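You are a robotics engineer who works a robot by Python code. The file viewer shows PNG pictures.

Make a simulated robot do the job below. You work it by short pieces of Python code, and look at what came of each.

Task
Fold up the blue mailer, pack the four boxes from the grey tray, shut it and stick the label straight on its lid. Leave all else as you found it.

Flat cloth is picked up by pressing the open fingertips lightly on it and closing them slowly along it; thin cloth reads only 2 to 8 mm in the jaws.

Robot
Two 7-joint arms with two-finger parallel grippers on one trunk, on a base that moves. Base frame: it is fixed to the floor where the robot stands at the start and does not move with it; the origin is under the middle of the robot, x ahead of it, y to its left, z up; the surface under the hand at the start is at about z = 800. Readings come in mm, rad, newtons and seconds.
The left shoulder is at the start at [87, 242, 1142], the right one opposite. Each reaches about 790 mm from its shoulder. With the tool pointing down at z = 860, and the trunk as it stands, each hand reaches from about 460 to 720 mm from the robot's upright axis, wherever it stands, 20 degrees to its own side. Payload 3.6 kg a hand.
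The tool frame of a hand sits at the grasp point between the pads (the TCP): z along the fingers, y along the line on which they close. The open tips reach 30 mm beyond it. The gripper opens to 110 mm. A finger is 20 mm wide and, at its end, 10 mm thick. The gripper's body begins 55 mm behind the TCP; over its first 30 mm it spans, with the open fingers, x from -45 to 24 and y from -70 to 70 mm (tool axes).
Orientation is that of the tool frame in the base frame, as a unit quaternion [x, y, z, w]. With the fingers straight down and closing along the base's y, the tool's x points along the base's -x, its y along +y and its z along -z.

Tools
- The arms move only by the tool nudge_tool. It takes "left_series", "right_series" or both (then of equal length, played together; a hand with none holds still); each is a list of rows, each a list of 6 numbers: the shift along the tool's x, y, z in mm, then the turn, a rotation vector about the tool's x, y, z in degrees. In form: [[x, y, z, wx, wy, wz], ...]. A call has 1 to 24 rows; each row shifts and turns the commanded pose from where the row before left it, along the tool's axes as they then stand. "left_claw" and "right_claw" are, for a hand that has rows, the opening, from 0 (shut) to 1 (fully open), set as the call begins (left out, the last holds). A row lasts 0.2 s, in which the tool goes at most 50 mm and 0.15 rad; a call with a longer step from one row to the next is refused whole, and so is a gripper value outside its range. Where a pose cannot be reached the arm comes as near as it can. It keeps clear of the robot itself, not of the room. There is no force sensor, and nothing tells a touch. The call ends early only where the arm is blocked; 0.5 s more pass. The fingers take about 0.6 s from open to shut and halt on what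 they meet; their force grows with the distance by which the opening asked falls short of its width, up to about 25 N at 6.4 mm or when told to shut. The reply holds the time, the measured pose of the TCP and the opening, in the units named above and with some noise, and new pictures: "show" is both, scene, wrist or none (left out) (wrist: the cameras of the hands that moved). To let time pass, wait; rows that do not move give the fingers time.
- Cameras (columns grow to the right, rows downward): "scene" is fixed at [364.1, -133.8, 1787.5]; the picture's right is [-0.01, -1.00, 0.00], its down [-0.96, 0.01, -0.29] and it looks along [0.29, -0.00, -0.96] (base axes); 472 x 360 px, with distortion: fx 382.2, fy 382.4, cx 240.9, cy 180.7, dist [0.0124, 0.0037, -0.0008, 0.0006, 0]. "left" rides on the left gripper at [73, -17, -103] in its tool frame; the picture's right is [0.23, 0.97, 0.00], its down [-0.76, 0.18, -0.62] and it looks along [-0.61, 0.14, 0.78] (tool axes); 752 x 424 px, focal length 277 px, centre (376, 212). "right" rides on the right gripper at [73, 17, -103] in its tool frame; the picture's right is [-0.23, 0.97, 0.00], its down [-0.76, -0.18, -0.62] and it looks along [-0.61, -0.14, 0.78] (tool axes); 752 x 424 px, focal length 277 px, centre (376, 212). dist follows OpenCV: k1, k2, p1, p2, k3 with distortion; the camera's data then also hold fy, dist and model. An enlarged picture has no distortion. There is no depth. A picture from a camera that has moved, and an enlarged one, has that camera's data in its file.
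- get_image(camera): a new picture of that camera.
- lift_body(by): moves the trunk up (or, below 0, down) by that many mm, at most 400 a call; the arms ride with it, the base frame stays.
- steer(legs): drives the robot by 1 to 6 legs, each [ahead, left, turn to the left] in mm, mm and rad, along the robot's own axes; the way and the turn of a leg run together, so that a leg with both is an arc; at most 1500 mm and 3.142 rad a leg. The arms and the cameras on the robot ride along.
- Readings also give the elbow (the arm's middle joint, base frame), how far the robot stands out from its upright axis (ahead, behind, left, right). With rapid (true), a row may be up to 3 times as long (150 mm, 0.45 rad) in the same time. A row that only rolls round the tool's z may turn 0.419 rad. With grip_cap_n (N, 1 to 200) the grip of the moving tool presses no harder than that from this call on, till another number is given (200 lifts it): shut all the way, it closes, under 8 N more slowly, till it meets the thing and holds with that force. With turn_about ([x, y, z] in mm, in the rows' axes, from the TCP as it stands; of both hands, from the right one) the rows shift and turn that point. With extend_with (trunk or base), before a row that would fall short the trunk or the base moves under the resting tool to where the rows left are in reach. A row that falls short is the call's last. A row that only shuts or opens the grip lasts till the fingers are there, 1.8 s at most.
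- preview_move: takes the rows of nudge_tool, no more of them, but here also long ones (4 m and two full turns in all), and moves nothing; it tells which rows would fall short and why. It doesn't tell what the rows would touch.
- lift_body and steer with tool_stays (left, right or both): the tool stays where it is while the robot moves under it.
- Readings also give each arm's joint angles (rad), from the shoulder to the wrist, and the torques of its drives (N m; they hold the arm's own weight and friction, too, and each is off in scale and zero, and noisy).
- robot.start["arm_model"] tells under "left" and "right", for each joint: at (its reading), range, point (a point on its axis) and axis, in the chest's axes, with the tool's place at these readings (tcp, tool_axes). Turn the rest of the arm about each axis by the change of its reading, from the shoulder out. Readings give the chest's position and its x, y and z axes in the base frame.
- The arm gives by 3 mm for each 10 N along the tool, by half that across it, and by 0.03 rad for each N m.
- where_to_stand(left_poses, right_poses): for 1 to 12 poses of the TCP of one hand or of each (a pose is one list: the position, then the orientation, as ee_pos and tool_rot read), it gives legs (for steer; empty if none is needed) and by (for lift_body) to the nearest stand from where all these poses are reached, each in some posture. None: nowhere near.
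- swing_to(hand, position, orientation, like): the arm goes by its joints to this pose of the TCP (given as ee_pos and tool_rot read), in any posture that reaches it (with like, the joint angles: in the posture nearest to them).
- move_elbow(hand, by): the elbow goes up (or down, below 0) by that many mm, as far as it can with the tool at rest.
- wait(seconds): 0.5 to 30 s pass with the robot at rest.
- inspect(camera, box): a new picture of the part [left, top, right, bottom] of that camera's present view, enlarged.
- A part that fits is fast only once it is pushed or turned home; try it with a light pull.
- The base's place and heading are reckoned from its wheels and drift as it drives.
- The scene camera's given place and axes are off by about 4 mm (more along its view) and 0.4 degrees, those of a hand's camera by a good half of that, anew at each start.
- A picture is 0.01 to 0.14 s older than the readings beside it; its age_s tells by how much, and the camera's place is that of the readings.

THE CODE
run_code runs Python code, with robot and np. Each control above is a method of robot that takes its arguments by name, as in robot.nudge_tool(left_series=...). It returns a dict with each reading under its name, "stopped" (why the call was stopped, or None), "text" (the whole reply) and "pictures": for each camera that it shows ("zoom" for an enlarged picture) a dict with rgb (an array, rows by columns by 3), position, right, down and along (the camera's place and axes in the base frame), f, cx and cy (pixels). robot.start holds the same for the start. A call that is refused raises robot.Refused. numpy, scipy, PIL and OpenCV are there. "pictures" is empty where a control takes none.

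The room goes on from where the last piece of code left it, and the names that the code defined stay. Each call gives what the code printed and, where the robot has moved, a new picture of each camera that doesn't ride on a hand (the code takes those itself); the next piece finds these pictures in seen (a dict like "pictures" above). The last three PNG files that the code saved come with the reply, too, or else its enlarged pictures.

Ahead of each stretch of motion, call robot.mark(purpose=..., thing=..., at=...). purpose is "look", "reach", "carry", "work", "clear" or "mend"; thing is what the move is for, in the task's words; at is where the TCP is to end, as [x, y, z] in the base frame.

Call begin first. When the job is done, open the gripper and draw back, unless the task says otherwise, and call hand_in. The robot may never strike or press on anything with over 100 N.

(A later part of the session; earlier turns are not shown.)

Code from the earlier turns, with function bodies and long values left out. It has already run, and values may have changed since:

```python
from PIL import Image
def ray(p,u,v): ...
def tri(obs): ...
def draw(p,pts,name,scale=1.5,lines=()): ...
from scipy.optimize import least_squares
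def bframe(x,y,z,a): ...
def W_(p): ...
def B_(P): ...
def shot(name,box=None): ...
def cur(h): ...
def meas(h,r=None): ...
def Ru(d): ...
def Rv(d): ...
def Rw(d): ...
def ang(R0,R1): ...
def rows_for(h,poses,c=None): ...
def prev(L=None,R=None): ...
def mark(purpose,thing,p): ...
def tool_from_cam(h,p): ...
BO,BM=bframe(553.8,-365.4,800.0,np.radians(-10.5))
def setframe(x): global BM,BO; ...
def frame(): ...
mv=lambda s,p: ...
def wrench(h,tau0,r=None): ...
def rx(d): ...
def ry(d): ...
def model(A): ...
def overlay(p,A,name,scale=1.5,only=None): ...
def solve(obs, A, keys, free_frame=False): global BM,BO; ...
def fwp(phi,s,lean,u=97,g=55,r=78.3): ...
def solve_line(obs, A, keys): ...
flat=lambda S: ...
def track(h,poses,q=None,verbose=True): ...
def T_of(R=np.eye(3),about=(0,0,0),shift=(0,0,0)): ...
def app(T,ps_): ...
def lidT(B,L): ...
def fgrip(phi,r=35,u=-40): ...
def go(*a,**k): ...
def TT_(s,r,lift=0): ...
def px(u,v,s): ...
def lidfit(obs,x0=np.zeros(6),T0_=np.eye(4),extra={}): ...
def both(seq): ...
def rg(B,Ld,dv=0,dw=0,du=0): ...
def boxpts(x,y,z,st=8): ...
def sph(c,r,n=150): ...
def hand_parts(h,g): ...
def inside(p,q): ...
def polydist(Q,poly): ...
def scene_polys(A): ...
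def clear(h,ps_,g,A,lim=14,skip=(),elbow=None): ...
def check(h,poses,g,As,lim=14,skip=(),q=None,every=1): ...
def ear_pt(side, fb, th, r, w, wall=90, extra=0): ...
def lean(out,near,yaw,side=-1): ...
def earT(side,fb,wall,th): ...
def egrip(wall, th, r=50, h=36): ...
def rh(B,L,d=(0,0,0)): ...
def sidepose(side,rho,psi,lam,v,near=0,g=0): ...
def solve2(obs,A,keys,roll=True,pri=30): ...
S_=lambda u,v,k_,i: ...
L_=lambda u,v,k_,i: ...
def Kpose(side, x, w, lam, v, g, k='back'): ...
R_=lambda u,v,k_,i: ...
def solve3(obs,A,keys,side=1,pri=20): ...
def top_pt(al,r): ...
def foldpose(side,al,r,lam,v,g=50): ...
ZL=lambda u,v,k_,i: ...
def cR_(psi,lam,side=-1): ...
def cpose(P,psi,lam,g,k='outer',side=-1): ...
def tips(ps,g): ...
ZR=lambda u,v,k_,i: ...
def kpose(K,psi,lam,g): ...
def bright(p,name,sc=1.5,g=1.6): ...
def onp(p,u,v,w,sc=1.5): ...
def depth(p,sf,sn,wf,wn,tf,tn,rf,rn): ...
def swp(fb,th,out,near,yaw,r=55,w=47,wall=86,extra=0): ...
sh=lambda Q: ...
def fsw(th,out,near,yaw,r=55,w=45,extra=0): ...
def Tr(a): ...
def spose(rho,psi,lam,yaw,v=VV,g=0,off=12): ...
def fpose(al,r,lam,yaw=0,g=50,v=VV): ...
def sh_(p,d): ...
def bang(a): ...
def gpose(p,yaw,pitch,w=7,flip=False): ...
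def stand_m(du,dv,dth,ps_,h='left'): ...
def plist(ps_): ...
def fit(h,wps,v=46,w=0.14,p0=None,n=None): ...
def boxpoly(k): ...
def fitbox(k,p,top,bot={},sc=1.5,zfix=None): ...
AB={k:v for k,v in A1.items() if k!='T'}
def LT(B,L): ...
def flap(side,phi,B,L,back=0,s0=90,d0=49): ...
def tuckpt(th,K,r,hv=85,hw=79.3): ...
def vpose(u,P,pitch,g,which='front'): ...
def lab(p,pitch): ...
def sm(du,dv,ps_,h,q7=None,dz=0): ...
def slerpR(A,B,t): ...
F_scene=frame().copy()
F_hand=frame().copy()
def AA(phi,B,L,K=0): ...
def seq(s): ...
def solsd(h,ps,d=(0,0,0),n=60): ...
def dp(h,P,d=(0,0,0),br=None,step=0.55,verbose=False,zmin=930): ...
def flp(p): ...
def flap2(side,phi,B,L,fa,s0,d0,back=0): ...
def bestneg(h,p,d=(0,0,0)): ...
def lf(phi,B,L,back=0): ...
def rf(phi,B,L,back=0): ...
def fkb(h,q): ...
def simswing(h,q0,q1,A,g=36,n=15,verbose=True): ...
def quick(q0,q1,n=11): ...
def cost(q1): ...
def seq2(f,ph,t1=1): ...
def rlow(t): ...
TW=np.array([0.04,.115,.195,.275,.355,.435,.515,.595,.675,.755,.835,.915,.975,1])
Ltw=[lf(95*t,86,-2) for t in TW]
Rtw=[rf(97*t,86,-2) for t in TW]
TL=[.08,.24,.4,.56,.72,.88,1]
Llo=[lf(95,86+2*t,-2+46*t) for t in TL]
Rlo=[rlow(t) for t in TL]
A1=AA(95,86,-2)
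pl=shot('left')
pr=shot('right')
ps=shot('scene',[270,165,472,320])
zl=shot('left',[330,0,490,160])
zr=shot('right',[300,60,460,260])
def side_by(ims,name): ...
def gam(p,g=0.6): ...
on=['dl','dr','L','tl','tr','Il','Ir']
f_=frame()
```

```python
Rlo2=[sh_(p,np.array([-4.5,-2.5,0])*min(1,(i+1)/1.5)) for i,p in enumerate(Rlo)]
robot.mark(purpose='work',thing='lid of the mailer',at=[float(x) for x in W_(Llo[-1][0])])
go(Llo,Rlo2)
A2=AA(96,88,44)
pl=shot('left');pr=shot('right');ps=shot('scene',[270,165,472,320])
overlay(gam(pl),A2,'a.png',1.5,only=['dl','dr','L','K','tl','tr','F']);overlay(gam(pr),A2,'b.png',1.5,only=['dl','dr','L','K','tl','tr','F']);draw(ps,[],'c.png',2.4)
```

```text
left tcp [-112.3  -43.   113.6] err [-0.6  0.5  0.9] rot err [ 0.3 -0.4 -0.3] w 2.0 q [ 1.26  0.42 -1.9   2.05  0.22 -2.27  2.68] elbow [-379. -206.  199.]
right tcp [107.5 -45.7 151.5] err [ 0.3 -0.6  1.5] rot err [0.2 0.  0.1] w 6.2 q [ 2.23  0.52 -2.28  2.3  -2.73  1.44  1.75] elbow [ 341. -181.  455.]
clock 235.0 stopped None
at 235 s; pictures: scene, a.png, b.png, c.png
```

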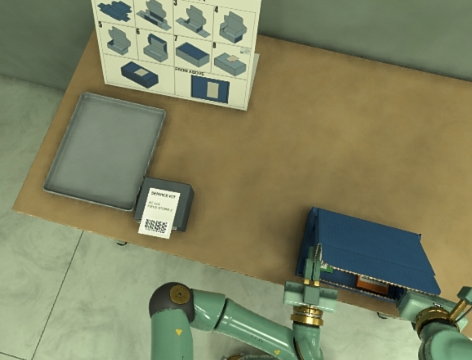

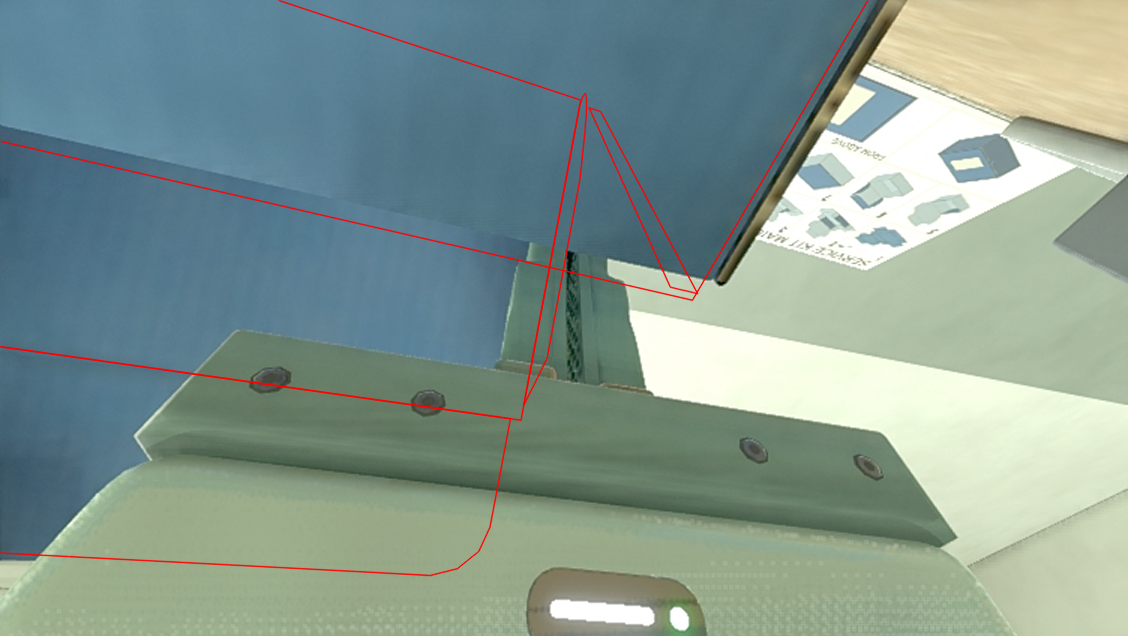

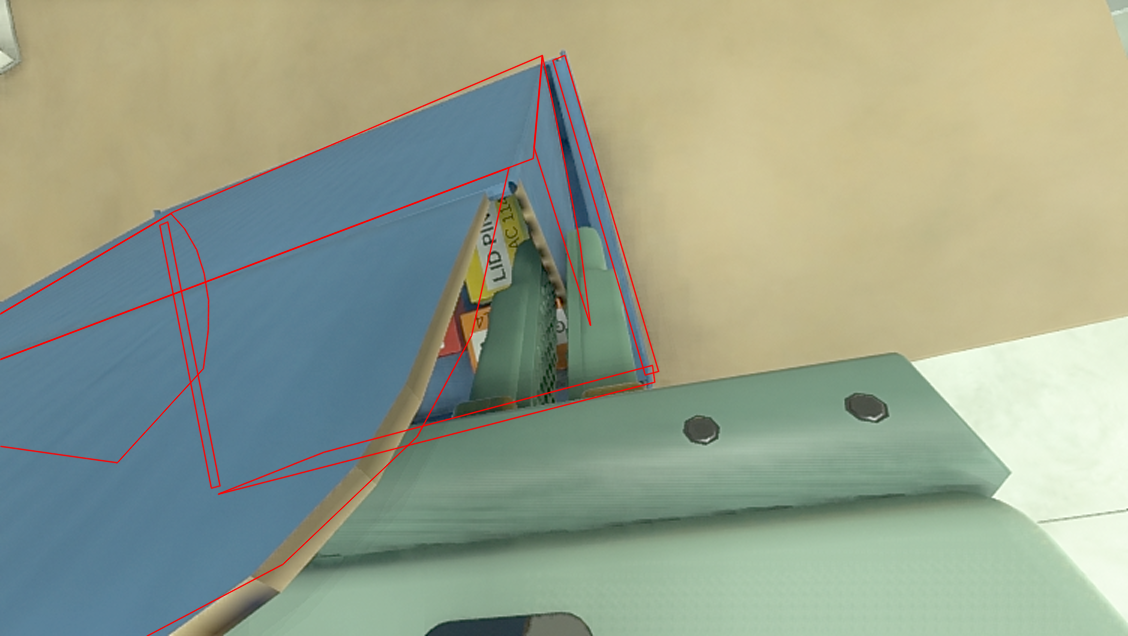

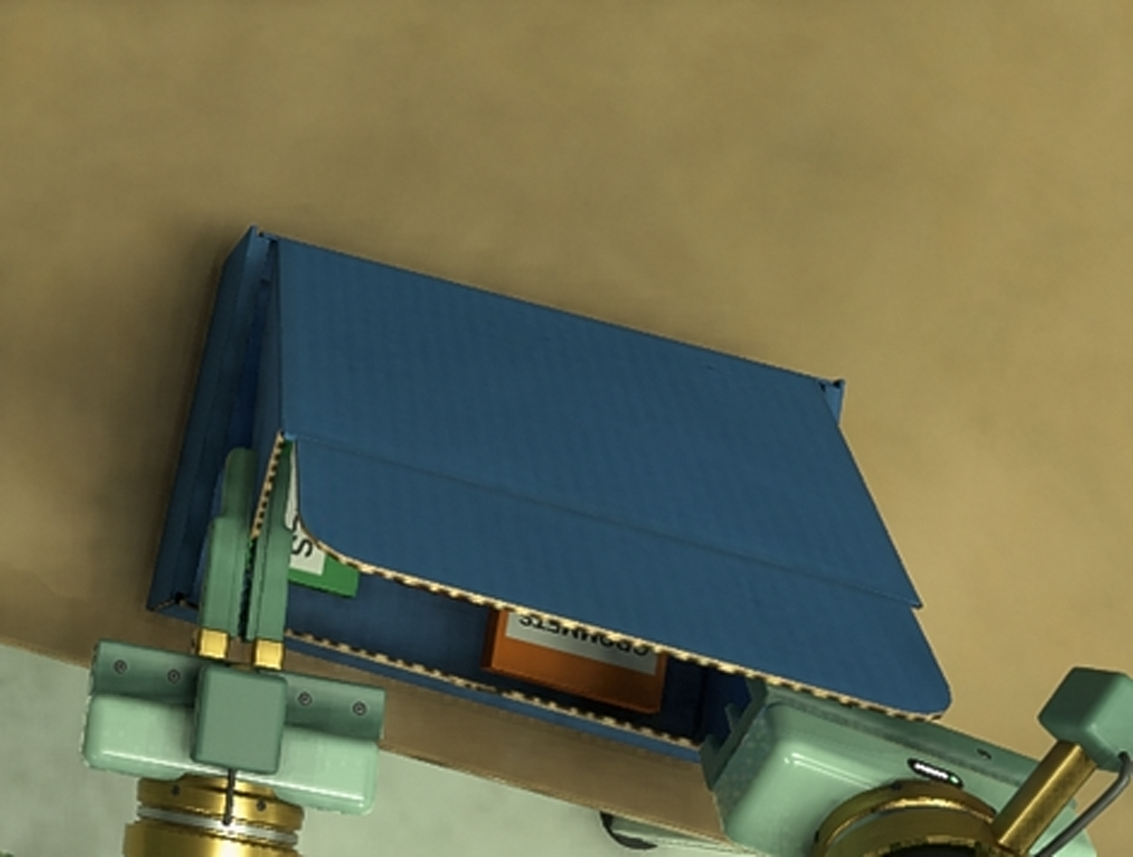

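```python
zr=shot('right',[300,20,450,200]);zs1=shot('scene',[290,200,350,280]);zs2=shot('scene',[400,222,460,310])
draw(gam(zr),[],'a.png',1.8)
draw(gam(zs1),[],'b.png',2.2);draw(gam(zs2),[],'c.png',2.2)
print(zs1['rgb'].shape)
```

```text
(357, 472, 3)
at 235 s; pictures: a.png, b.png, c.png
```

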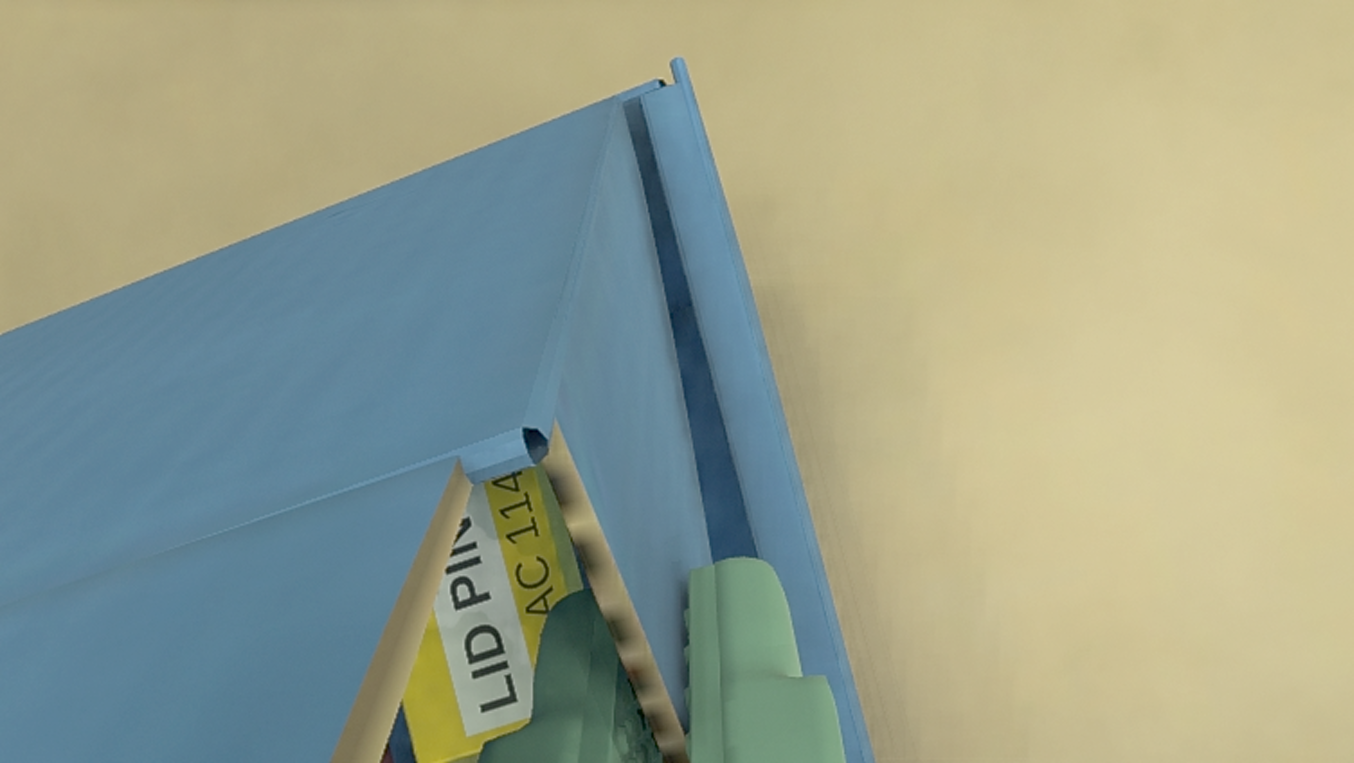

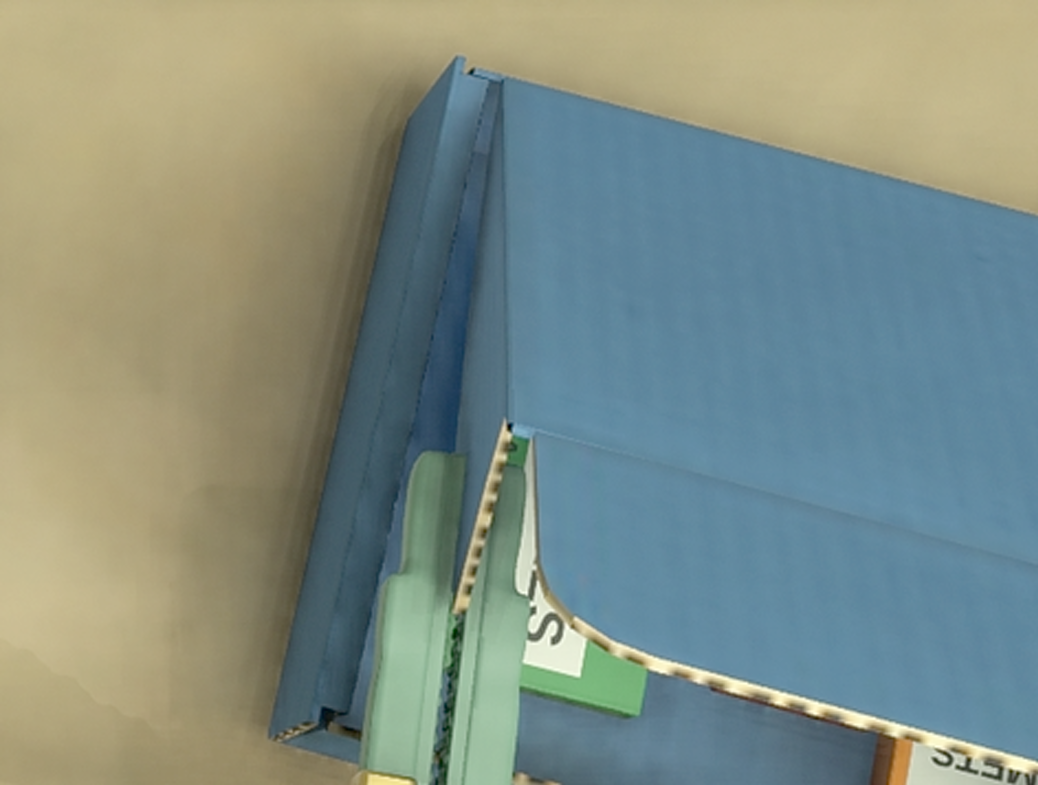

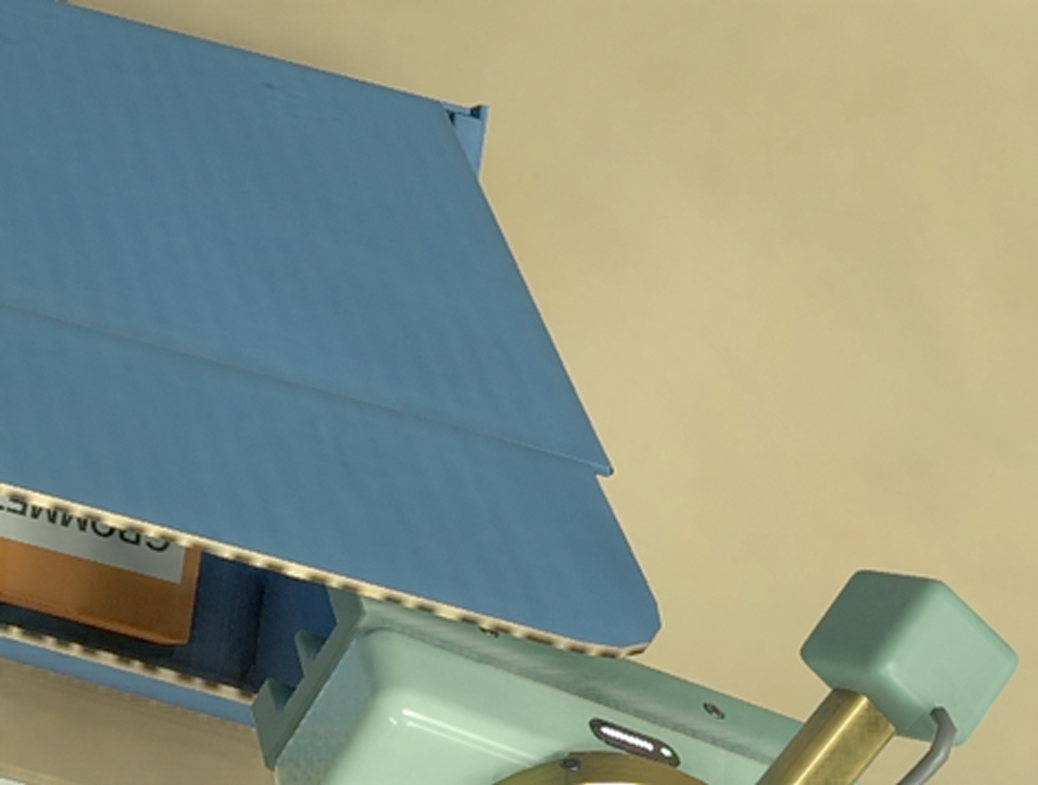

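```python
def ray_b(p,u,v,sc):
    o,d=ray(p,*px(u,v,sc));return B_(o),BM.T@d
def fitlid(obs,x0,free,pr=None):
    # x: du,dv,yaw(deg),theta,hv ; points ('c',u) crease, ('h',u) hinge, ('f',u) front top, or fixed xyz
    def pts(x,k):
        du,dv,yw,th,hv=x;t=np.radians(th)
        if k[0]=='c': P=np.array([k[1],hv-161*np.cos(t),79.3+161*np.sin(t)])
        elif k[0]=='h': P=np.array([k[1],hv,79.3])
        else: P=np.array(k[1],float)
        return Rw(yw)@P+[du,dv,0]
    def f(y):
        x=np.array(x0,float);x[free]=y
        return np.concatenate([np.cross(pts(x,k)-ray_b(p,u,v,sc)[0],ray_b(p,u,v,sc)[1]) for p,u,v,sc,k in obs]+[(y-np.array(x0,float)[free])*0.02])
    s_=least_squares(f,np.array(x0,float)[free]);x=np.array(x0,float);x[free]=s_.x
    print('du,dv,yaw,theta,hv',x.round(2),'res',np.linalg.norm(s_.fun[:3*len(obs)].reshape(-1,3),axis=1).round(1));return x
setframe(F_scene)
xs=fitlid([(zs2,610,470,2.2,('c',118)),(zs2,472,112,2.2,('h',125.5)),(zs1,511,428,2.2,('c',-118)),(zs1,473,72,2.2,('h',-125.5)),(zs1,461,60,2.2,('p',(-128.5,83.3,80.5))),(zs2,485,108,2.2,('p',(128.5,83.3,80.5))),(zs1,323,722,2.2,('p',(-128.5,-83.3,80.5)))],[0,0,0,48,84],[0,1,2,3,4])
setframe(F_hand)
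xr=fitlid([(zr,536,445,1.8,('c',118)),(zr,661,83,1.8,('h',125.5)),(zr,677,62,1.8,('p',(128.5,83.3,80.5))),(pr,158,213,1.5,('p',(-128.5,83.3,80.5)))],[0,0,0,48,84],[0,1,2,3,4])
for nm,(p,u,v,sc) in dict(c=(zr,536,445,1.8)).items():
    o,d=ray_b(p,u,v,sc);print([ (o+d*(w-o[2])/d[2]).round(1) for w in (194,197,200)])
X,res=tri([(zr,*px(536,445,1.8)),(zs2,*px(610,470,2.2))]);print(B_(X),res)
```

```text
du,dv,yaw,theta,hv [-1.73  2.36 -1.35 48.75 81.01] res [1.  0.5 0.1 0.3 1.  0.7 1.7]
du,dv,yaw,theta,hv [-3.4   0.75 -1.6  48.36 82.05] res [1.  0.2 0.9 0.8]
[array([111.5, -25. , 194. ]), array([112.2, -26.4, 197. ]), array([112.9, -27.7, 200. ])]
[113.1905 -30.0794 202.7997] [np.float64(1.1168331029134049), np.float64(1.116833102913678)]
at 235 s; pictures: none, as the robot has not moved
```

```python
setframe(F_hand);o=W_([-3,1.3,0]);setframe([o[0],o[1],F_hand[2]+np.radians(-1.5)]);F2=frame().copy()
TH=48.5;HV=82.0;UV=-25;GV=52.4
AB.update(B=90,L=90-TH,dl=96,dr=90,K=0)
def Ak(K,th=TH,**kw):
    A=dict(AB);A.update(K=K,L=90-th);A.update(kw);return A
def lidgap(P,th):
    t=np.radians(th);return (np.array(P)-[HV,79.3])@np.array([np.sin(t),np.cos(t)])-1.5
def vk(K,lift=0,c=None):
    P=tuckpt(TH,K,43,HV);k=np.radians(TH-K)
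    al=17.0
    if K>=80:
        c=np.interp(K,[80,95,109],[4,3,0]) if c is None else c
        al=min([a for a in np.arange(0,30,.1) if lidgap(P+GV*np.array([np.cos(np.radians(a)),np.sin(np.radians(a))]),TH)>=c])
        if K<90: al=max(al,17)
    tipdrop=max(0,10*np.sin(k+np.radians(al)))     # the outer edge of the fingertip touches first
    P=P+(tipdrop+lift)*np.array([np.sin(k),np.cos(k)])
    return vpose(UV,P,al,GV),al
for K in (0,15,30,45,60,75,90,100,109):
    p,al=vk(K);print(K,round(al,1),tips(p,GV),clear('right',p,GV,Ak(K),12))
c0=cur('right');z=c0[1][:,2]
w1=sh_(c0,np.array([9,0,0])-z*12);w2=sh_(c0,np.array([14,0,0])-z*50)
v0=vk(0,lift=14)[0]
w3=(np.array([165.,-105,235]),slerpR(w2[1],v0[1],.2));w4=(np.array([130.,-75,320]),slerpR(w2[1],v0[1],.55));w5=(v0[0]+[45,10,32],slerpR(w2[1],v0[1],.9))
Qa=[sh_(c0,np.array([8,0,0])-z*3),sh_(c0,np.array([11,0,0])-z*32)]
Qb=fit('right',[(c0[0]+np.array([25,0,0])-z*62,c0[1]),w3,w4,w5,v0],p0=Qa[-1])
print(len(Qb))
for p in Qa: print(p[0].round(),clear('right',p,18,Ak(0),16))
for p in Qb: print(p[0].round(),clear('right',p,GV,Ak(0),20))
prev(None,Qa+Qb+[vk(K)[0] for K in (0,30,60,90,109)])
```

```text
0 17.0 [[-25.0, 4.9, 254.4], [-25.0, -45.2, 239.1]] ['f-/K:1']
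15 17.0 [[-25.0, -5.3, 246.6], [-25.0, -55.5, 231.3]] ['f-/K:1']
30 17.0 [[-25.0, -13.0, 235.8], [-25.0, -63.1, 220.5]] ['f-/K:1']
45 17.0 [[-25.0, -17.2, 222.8], [-25.0, -67.3, 207.5]] ['f-/K:1']
60 17.0 [[-25.0, -17.2, 209.0], [-25.0, -67.3, 193.7]] ['f+/L:12', 'f+/K:12', 'f-/K:1']
75 17.0 [[-25.0, -13.7, 197.4], [-25.0, -63.8, 182.0]] ['f+/L:6', 'f+/K:10', 'f-/K:1']
90 17.5 [[-25.0, -7.9, 188.3], [-25.0, -57.9, 172.5]] ['f+/L:5', 'f-/K:1']
100 13.0 [[-25.0, -1.6, 179.0], [-25.0, -52.6, 167.2]] ['f+/L:3', 'f-/K:1']
109 6.0 [[-25.0, 5.0, 168.7], [-25.0, -47.2, 163.2]] ['f+/L:1', 'f-/K:1']
14
[119. -45. 152.] ['f+/dr:9', 'f-/dr:6']
[122. -64. 174.] ['f+/dr:13', 'f-/dr:4']
[132. -80. 191.] []
[148. -94. 211.] []
[ 162. -103.  225.] []
[ 165. -105.  241.] []
[ 161. -101.  265.] []
[152. -94. 291.] []
[142. -85. 312.] []
[130. -75. 320.] []
[113. -60. 320.] []
[ 88. -39. 319.] []
[ 60. -20. 319.] []
[ 29.  -9. 317.] []
[ -6. -12. 302.] []
[-25. -18. 285.] ['f-/K:15']
preview: right hand would fall short: row 4, 5, 6 (row 4: joint 4 at its end (1 is at the shoulder); short by 11.0 mm and 0.035 rad; another posture of the arm reaches the last pose; with extend_with the robot looks for a place from which the rows are in reach)
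at 235 s; pictures: scene
```

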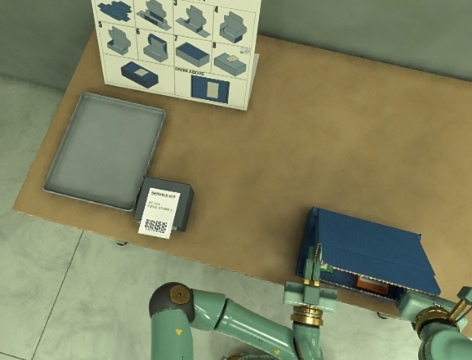

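```python
Qa=[sh_(c0,np.array([8,0,0])-z*4),sh_(c0,np.array([10,0,0])-z*36)]
R0=c0[1];Rv0=v0[1]
wps=[(c0[0]+np.array([30,0,0])-z*50,slerpR(R0,Rv0,.03)),(np.array([180.,-62,205]),slerpR(R0,Rv0,.14)),(np.array([178.,-45,275]),slerpR(R0,Rv0,.38)),(np.array([75.,-22,312]),slerpR(R0,Rv0,.72)),v0]
Qb=fit('right',wps,p0=Qa[-1]);print(len(Qb),np.degrees(ang(R0,Rv0)))
for p in Qa: print(p[0].round(),clear('right',p,18,Ak(0),16))
for i,p in enumerate(Qb): print(p[0].round(),clear('right',p,18 if i<3 else GV,Ak(0),22))
# in-between samples near the flap
for t in (.25,.5,.75): 
    p=(Qa[-1][0]*(1-t)+Qb[0][0]*t,R0);print(t,clear('right',p,18,Ak(0),16))
def vlow(th):
    T=T_of(Ru(TH-th),(0,HV,79.3));return app(T,vk(109)[0])
prev(None,Qa+Qb+[vk(K)[0] for K in (0,45,90,109)]+[vlow(20.5)])
```

```text
14 98.06756787632277
[119. -46. 153.] ['f+/dr:9', 'f-/dr:6']
[121. -67. 177.] ['f+/dr:13', 'f-/dr:5']
[139. -76. 187.] ['f-/dr:13', 'body/K:20']
[173. -67. 199.] ['body/K:19']
[180. -58. 215.] []
[179. -53. 241.] []
[179. -48. 266.] []
[176. -42. 281.] []
[159. -36. 293.] []
[132. -30. 303.] []
[101. -25. 310.] []
[ 73. -22. 312.] []
[ 46. -20. 309.] []
[ 19. -19. 303.] []
[-10. -19. 292.] ['f-/K:20']
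[-25. -18. 285.] ['f-/K:15']
0.25 ['f-/dr:3']
0.5 ['f-/dr:6']
0.75 ['f-/dr:9']
preview: every row is in reach
at 235 s; pictures: scene
```

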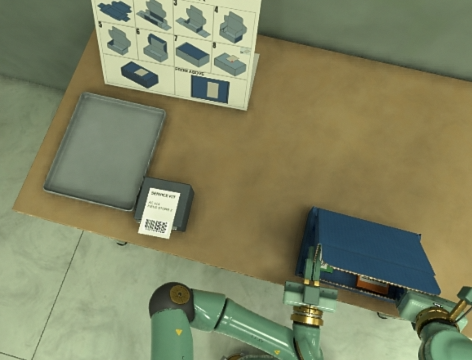

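```python
Qa=[sh_(c0,np.array([2,0,0])-z*10),sh_(c0,np.array([12,0,0])-z*45)]
wps=[(c0[0]+np.array([42,0,0])-z*52,slerpR(R0,Rv0,.04)),(np.array([182.,-60,212]),slerpR(R0,Rv0,.16)),(np.array([176.,-45,275]),slerpR(R0,Rv0,.38)),(np.array([75.,-22,312]),slerpR(R0,Rv0,.72)),v0]
Qb=fit('right',wps,p0=Qa[-1])
allp=Qa+Qb;ok=True
for a_,b_ in zip([c0]+allp[:5],allp[:6]):
    for t in (.33,.66,1):
        p=(a_[0]*(1-t)+b_[0]*t,slerpR(a_[1],b_[1],t));c_=clear('right',p,GV,Ak(0),10)
        if c_: print(p[0].round(),c_)
t_=robot.preview_move(right_series=rows_for('right',allp)[0])['text'];print(t_)
if 'every row' in t_:
    mark('reach','tuck flap of the mailer lid',v0)
    go(None,allp,rc=GV/110)
    pr=shot('right');ps=shot('scene',[270,165,472,320]);pl=shot('left')
    overlay(gam(pr),Ak(0),'a.png',1.5,only=['dl','dr','L','K','tl','tr','F']);draw(gam(ps),[],'b.png',2.4)
```

```text
every row is in reach
left tcp [-107.9  -48.3  113.8] err [-0.5 -0.7  1.1] rot err [ 0.2 -0.3 -0.3] w 2.0 q [ 1.26  0.42 -1.9   2.06  0.23 -2.27  2.68] elbow [-370. -216.  192.]
right tcp [-24.2 -19.9 286.8] err [ 0.8 -1.5  2.1] rot err [ 0.1 -0.2 -0.2] w 52.3 q [ 2.4   0.16 -1.98  1.6  -1.66  1.48 -0.64] elbow [ 237. -182.  523.]
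clock 238.6 stopped None
at 239 s; pictures: scene, a.png, b.png
```

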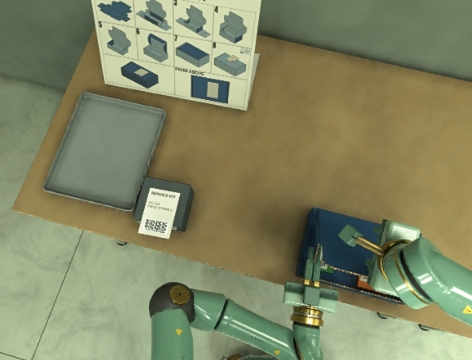

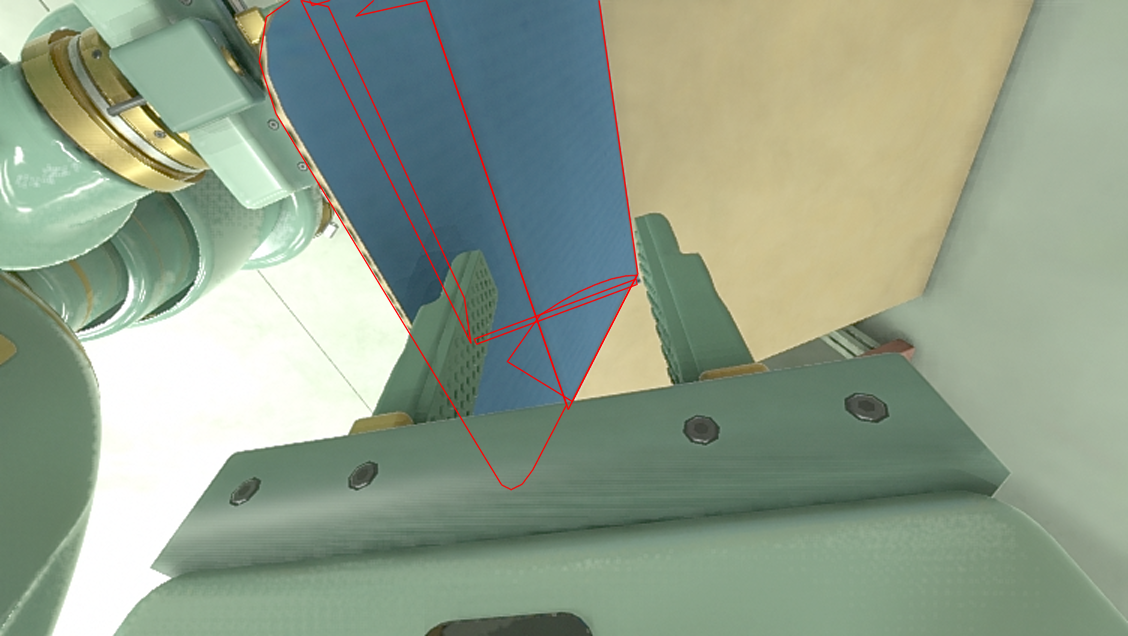

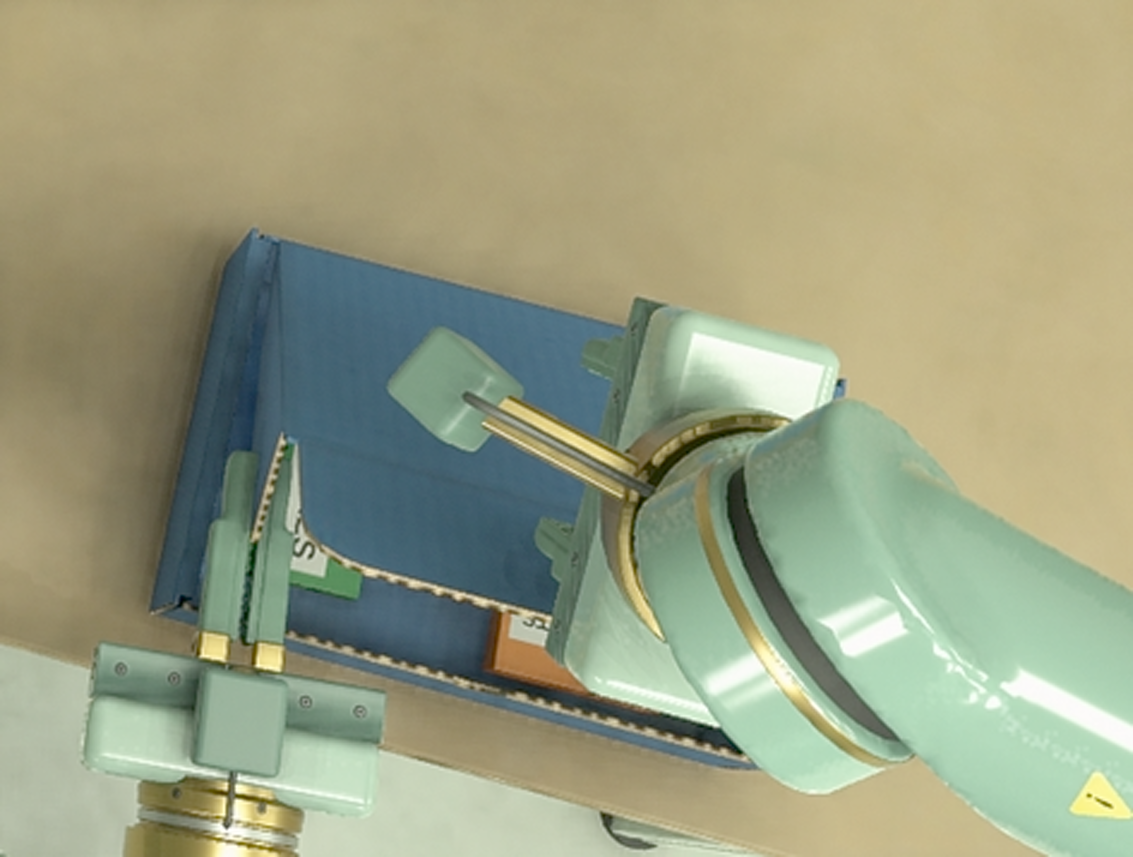

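```python
UV=-48;RB=np.array([0,1.0,-1.8])
Ks=[0,12,26,40,54,68,80,91,100,106,109]
Q=[sh_(vk(0,lift=6)[0],RB+[11,0,0])]+[sh_(vk(K)[0],RB) for K in Ks[1:]]
t_=robot.preview_move(right_series=rows_for('right',Q+[vlow(35),vlow(20.5)])[0])['text'];print(t_)
print([round(np.degrees(ang(a[1],b[1])),1) for a,b in zip(Q[:-1],Q[1:])])
if 'every row' in t_:
    mark('work','tuck flap of the mailer lid',Q[-1])
    go(None,Q)
    pr=shot('right');ps=shot('scene',[270,165,472,320]);pl=shot('left')
    on=['dl','dr','L','K','tl','tr','F']
    overlay(gam(pr),Ak(109),'a.png',1.5,only=on);draw(gam(ps),[],'b.png',2.4);overlay(gam(pl),Ak(109),'c.png',1.5,only=on)
```

```text
every row is in reach
[np.float64(0.0), np.float64(0.0), np.float64(0.0), np.float64(0.0), np.float64(0.0), np.float64(0.0), np.float64(0.3), np.float64(4.3), np.float64(4.6), np.float64(2.4)]
left tcp [-109.7  -46.4  112.4] err [-2.3  1.2 -0.3] rot err [-0.3 -0.3 -0.1] w 2.0 q [ 1.26  0.42 -1.9   2.05  0.23 -2.26  2.68] elbow [-371. -217.  197.]
right tcp [-47.8 -25.6 196.6] err [ 0.2 -2.4  2.6] rot err [-0.3 -0.2  0. ] w 53.2 q [ 2.19  0.07 -2.02  1.47 -1.58  1.44 -0.68] elbow [ 207. -153.  468.]
clock 241.3 stopped None
at 241 s; pictures: scene, a.png, b.png, c.png
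```

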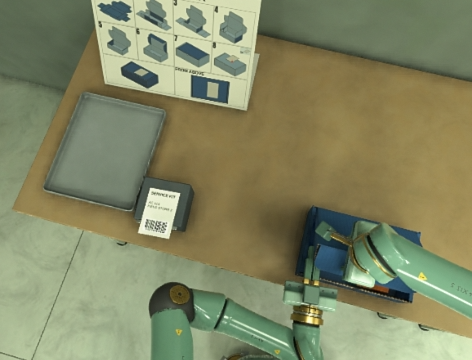

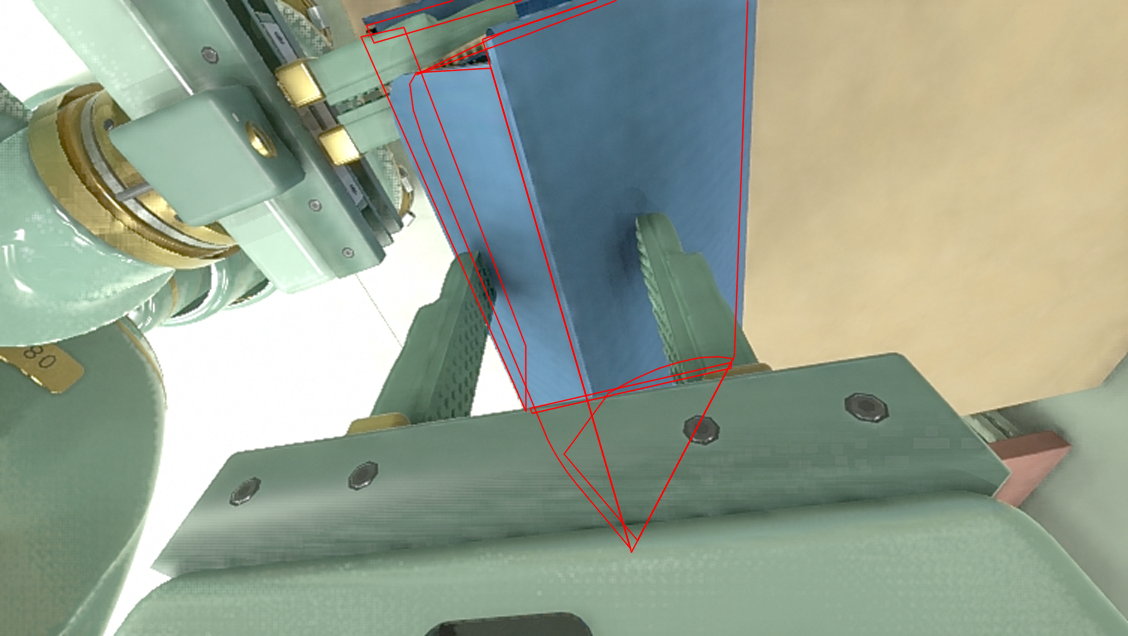

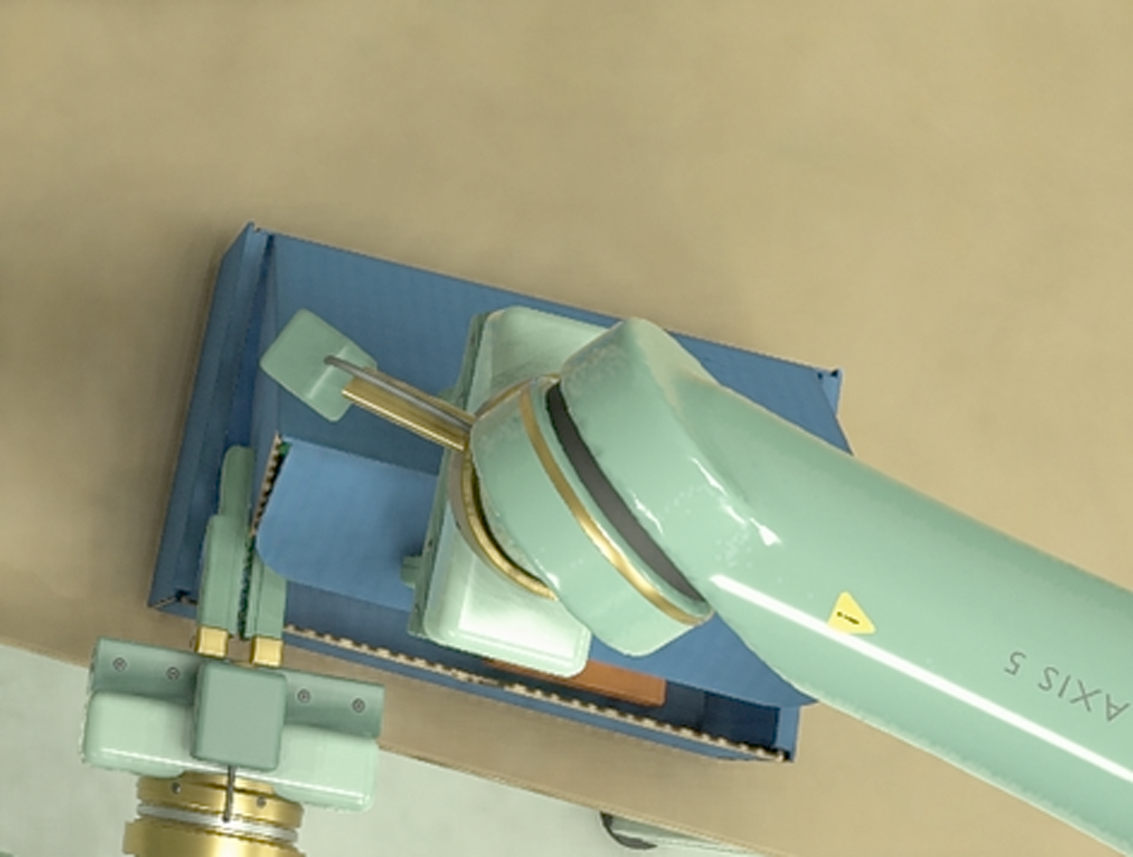

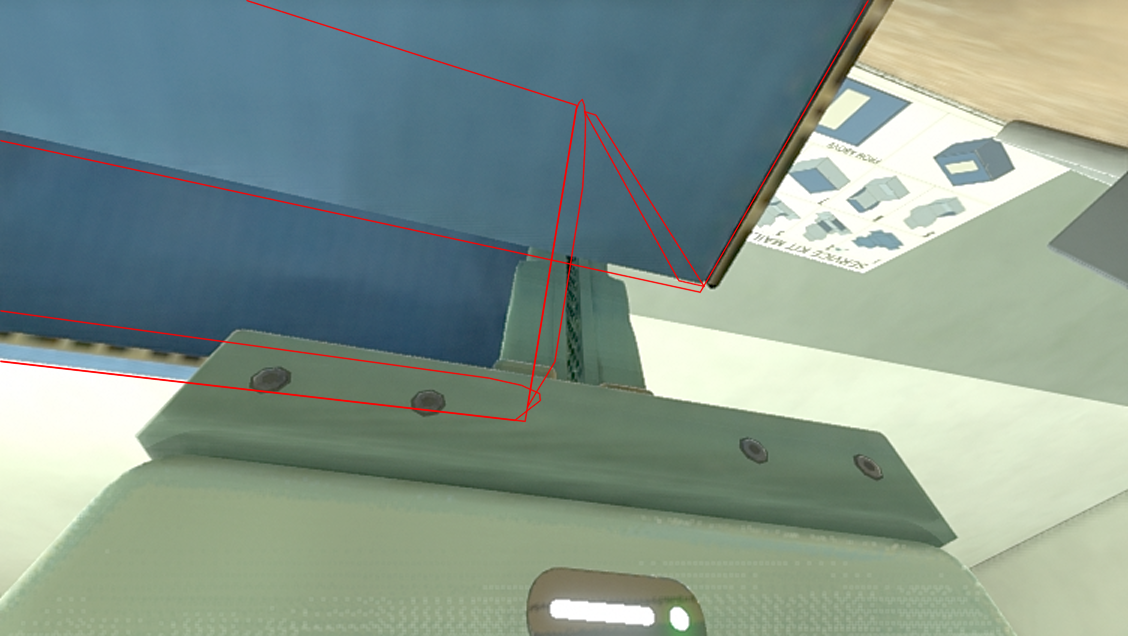

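```python
zr=shot('right',[230,0,530,200]);zs1=shot('scene',[290,200,350,280]);zs2=shot('scene',[395,222,455,310])
draw(gam(zr),[],'a.png',1.8)
draw(gam(zs1),[],'b.png',2.2);draw(gam(zs2),[],'c.png',2.2)
```

```text
at 241 s; pictures: a.png, b.png, c.png
```

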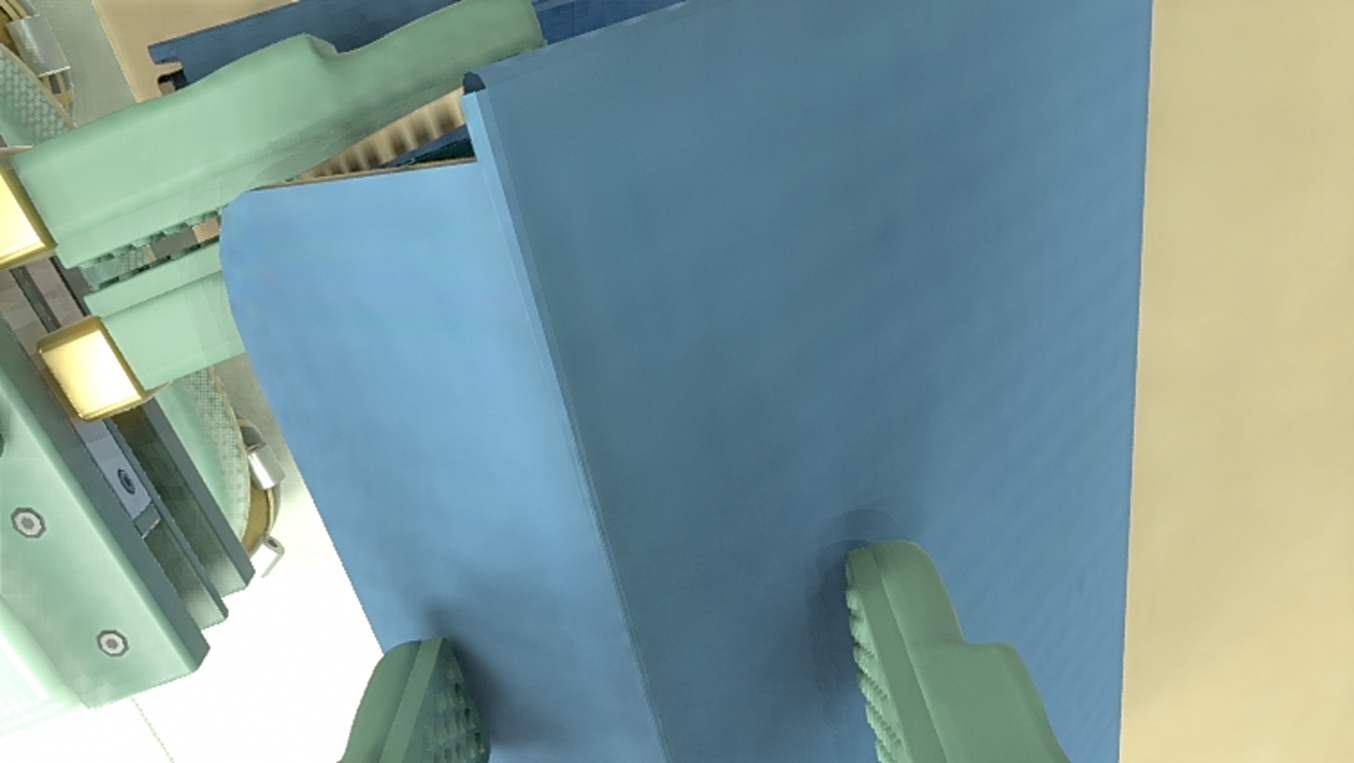

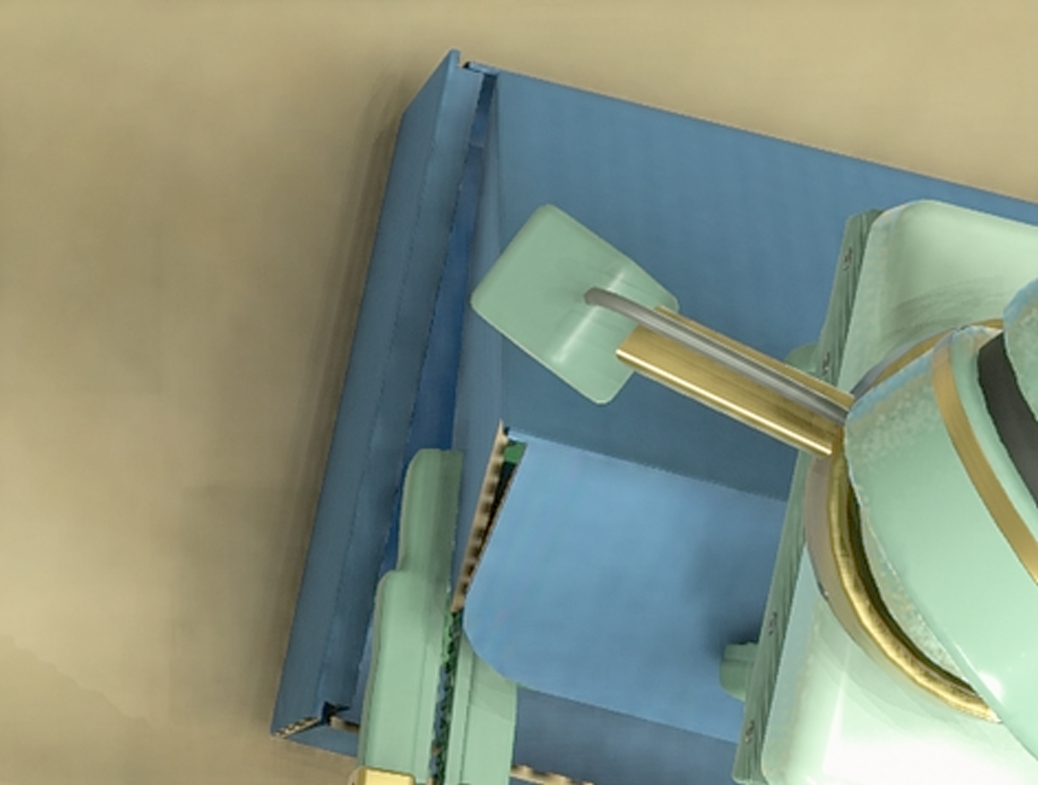

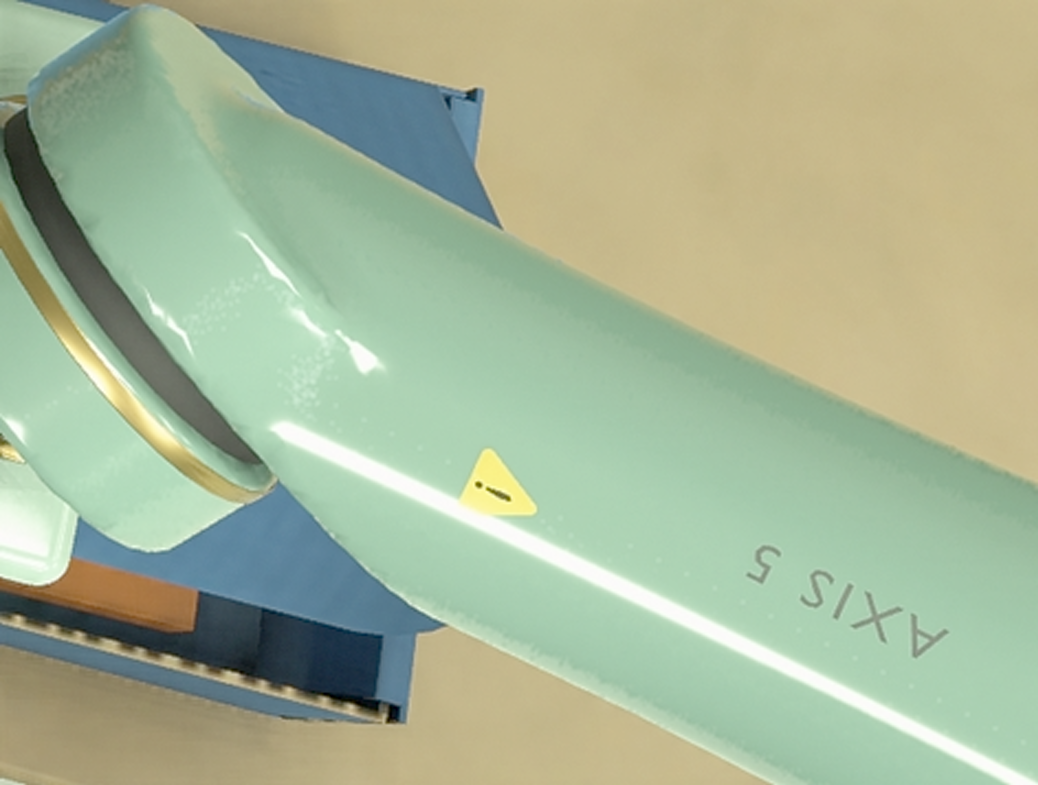

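```python
setframe(F_scene);o=W_([xs[0],xs[1],0]);SC2=bframe(o[0],o[1],800.0,F_scene[2]+np.radians(xs[2]));setframe(F2);HD2=(BO.copy(),BM.copy())
def ray_any(p,u,v,sc):
    o,d=ray(p,*px(u,v,sc))
    if p['position'][2]>1700:   # scene camera: carry its ray over into the hand-based frame
        o=HD2[0]+HD2[1]@(SC2[1].T@(o-SC2[0]));d=HD2[1]@(SC2[1].T@d)
    return B_(o),BM.T@d
def fit2(obs,x0,free):
    def f(y):
        x=np.array(x0,float);x[free]=y;du,dv,yw,th,hv,K,fv=x;t=np.radians(th);k=np.radians(th-K);out=[]
        C=np.array([hv-161*np.cos(t),79.3+161*np.sin(t)])
        for p,u,v,sc,kd,uu in obs:
            if kd=='p': P=np.array(uu,float)
            else:
                vw={'c':C,'h':np.array([hv,79.3]),'t':C+72*np.array([-np.cos(k),np.sin(k)]),'to':C+72*np.array([-np.cos(k),np.sin(k)])+1.5*np.array([np.sin(k),np.cos(k)]),'ho':np.array([hv+1.5,79.3+.5]),'f':np.array([fv,79.5])}[kd]
                P=np.array([0 if uu is None else uu,*vw])
            P=Rw(yw)@P+[du,dv,0];o,d=ray_any(p,u,v,sc)
            if uu is None:
                n=np.cross(d,Rw(yw)[:,0]);out.append([(P-o)@n/np.linalg.norm(n),0,0])
            else: out.append(np.cross(P-o,d))
        return np.concatenate(out+[(y-np.array(x0,float)[free])*0.02])
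    s_=least_squares(f,np.array(x0,float)[free]);x=np.array(x0,float);x[free]=s_.x
    print('du,dv,yaw,theta,hv,K,fv',x.round(2),'res',np.linalg.norm(s_.fun[:3*len(obs)].reshape(-1,3),axis=1).round(1));return x
oS=[(zs1,456,52,2.2,'p',(-128.5,83.3,80.5)),(zs1,467,64,2.2,'h',-125.5),(zs1,508,432,2.2,'c',-118),(zs1,323,717,2.2,'p',(-128.5,-83.3,80.5)),(zs2,481,91,2.2,'p',(128.5,83.3,80.5)),(zs2,467,97,2.2,'h',125.5),(zs2,405,718,2.2,'p',(128.5,-83.3,80.5)),
    (zs1,520,685,2.2,'to',None),(zs1,740,742,2.2,'to',None),(zs2,200,597,2.2,'to',None),(zs2,350,630,2.2,'to',None),(zs2,100,647,2.2,'f',None),(zs2,370,712,2.2,'f',None),(zs1,540,775,2.2,'f',None)]
oR=[(zr,473,85,1.8,'c',-118),(zr,262,380,1.8,'to',None),(zr,382,652,1.8,'to',None),(zr,1150,10,1.8,'ho',None),(zr,1121,750,1.8,'ho',None),(zr,152,50,1.8,'p',(-128.5,-83.3,80.5))]
oL=[(pl,2,337,1.5,'t',None),(pl,190,357,1.5,'t',None)]
x0=[0,0,0,48,82,105,-82]
fit2(oS,x0,[0,1,2,3,4,5,6]);fit2(oR,x0,[0,1,2,3,5]);x=fit2(oS+oR+oL,x0,[0,1,2,3,4,5,6])
p_=meas('right');print(tips(p_,53.2), tips(tool_from_cam('right',shot('right')),53.2))
```

```text
du,dv,yaw,theta,hv,K,fv [ -0.59   3.28   0.65  47.85  80.22 101.62 -83.23] res [1.2 0.6 0.1 0.8 1.1 0.3 1.3 0.5 0.6 1.3 0.2 1.  0.5 0.4]
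du,dv,yaw,theta,hv,K,fv [ -1.14   3.5    0.02  47.49  82.   101.94 -82.  ] res [0.8 0.1 0.1 1.2 0.5 1. ]
du,dv,yaw,theta,hv,K,fv [ -0.84   3.63   0.42  47.43  80.9  101.9  -83.46] res [1.9 1.3 0.8 1.2 0.9 0.8 1.7 0.6 0.3 1.8 0.2 0.9 0.9 0.  1.9 1.7 1.2 0.3 0.9 2.2 0.9 0.2]
[[-47.7, 3.8, 169.4], [-47.7, -49.1, 164.1]] [[-48.3, 4.7, 170.4], [-48.3, -48.2, 165.0]]
at 241 s; pictures: none, as the robot has not moved
```

```python
o=W_([-0.8,3.5,0]);setframe([o[0],o[1],frame()[2]+np.radians(0.4)]);F3=frame().copy()
TH=47.5;HV=81.0
c=cur('right');tipc=c[0]+c[1][:,2]*30
pv=app(T_of(Ru(2.0),tipc,(0,1.8,-2.4)),c)
mark('work','tuck flap of the mailer lid',pv)
go(None,[pv],rc=45.8/110)
zr=shot('right',[230,0,530,200]);draw(gam(zr),[],'a.png',1.8)
cl=cur('left');zl_=cl[1][:,2]
QL=[sh_(cl,-zl_*8),sh_(cl,-zl_*48+[-3,0,0])]
endL=(np.array([-205.,-112,135]),Rv(25)@cl[1])
print(endL[1].round(2))
QL+=fit('left',[(cl[0]-zl_*66+[-25,0,4],cl[1]),endL],p0=QL[-1])
AB.update(B=90.5,F=88.7)
for p in QL: print(p[0].round(),clear('left',p,18,Ak(109,TH),14))
prev(QL,None)
```

```text
left tcp [-108.3  -50.6  112.1] err [-1.3 -0.2 -0.6] rot err [-0.  -0.2 -0.3] w 2.0 q [ 1.26  0.42 -1.9   2.05  0.23 -2.27  2.68] elbow [-373. -219.  194.]
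right tcp [-47.7 -27.1 194.4] err [-0.3 -1.4  3. ] rot err [ 0.2 -0.1 -0. ] w 44.4 q [ 2.2   0.07 -2.03  1.51 -1.62  1.41 -0.62] elbow [ 209. -157.  470.]
clock 241.9 stopped None
[[-0.37 -0.93 -0.08]
 [-0.01 -0.08  1.  ]
 [-0.93  0.37  0.02]]
[-106.  -58.  113.] ['f+/dl:6', 'f-/K:10', 'f-/dl:12']
[-106.  -98.  114.] ['f-/K:11']
[-122. -115.  117.] []
[-150. -116.  123.] []
[-175. -115.  128.] []
[-196. -114.  133.] []
[-205. -112.  135.] []
preview: every row is in reach
at 242 s; pictures: scene, a.png
```

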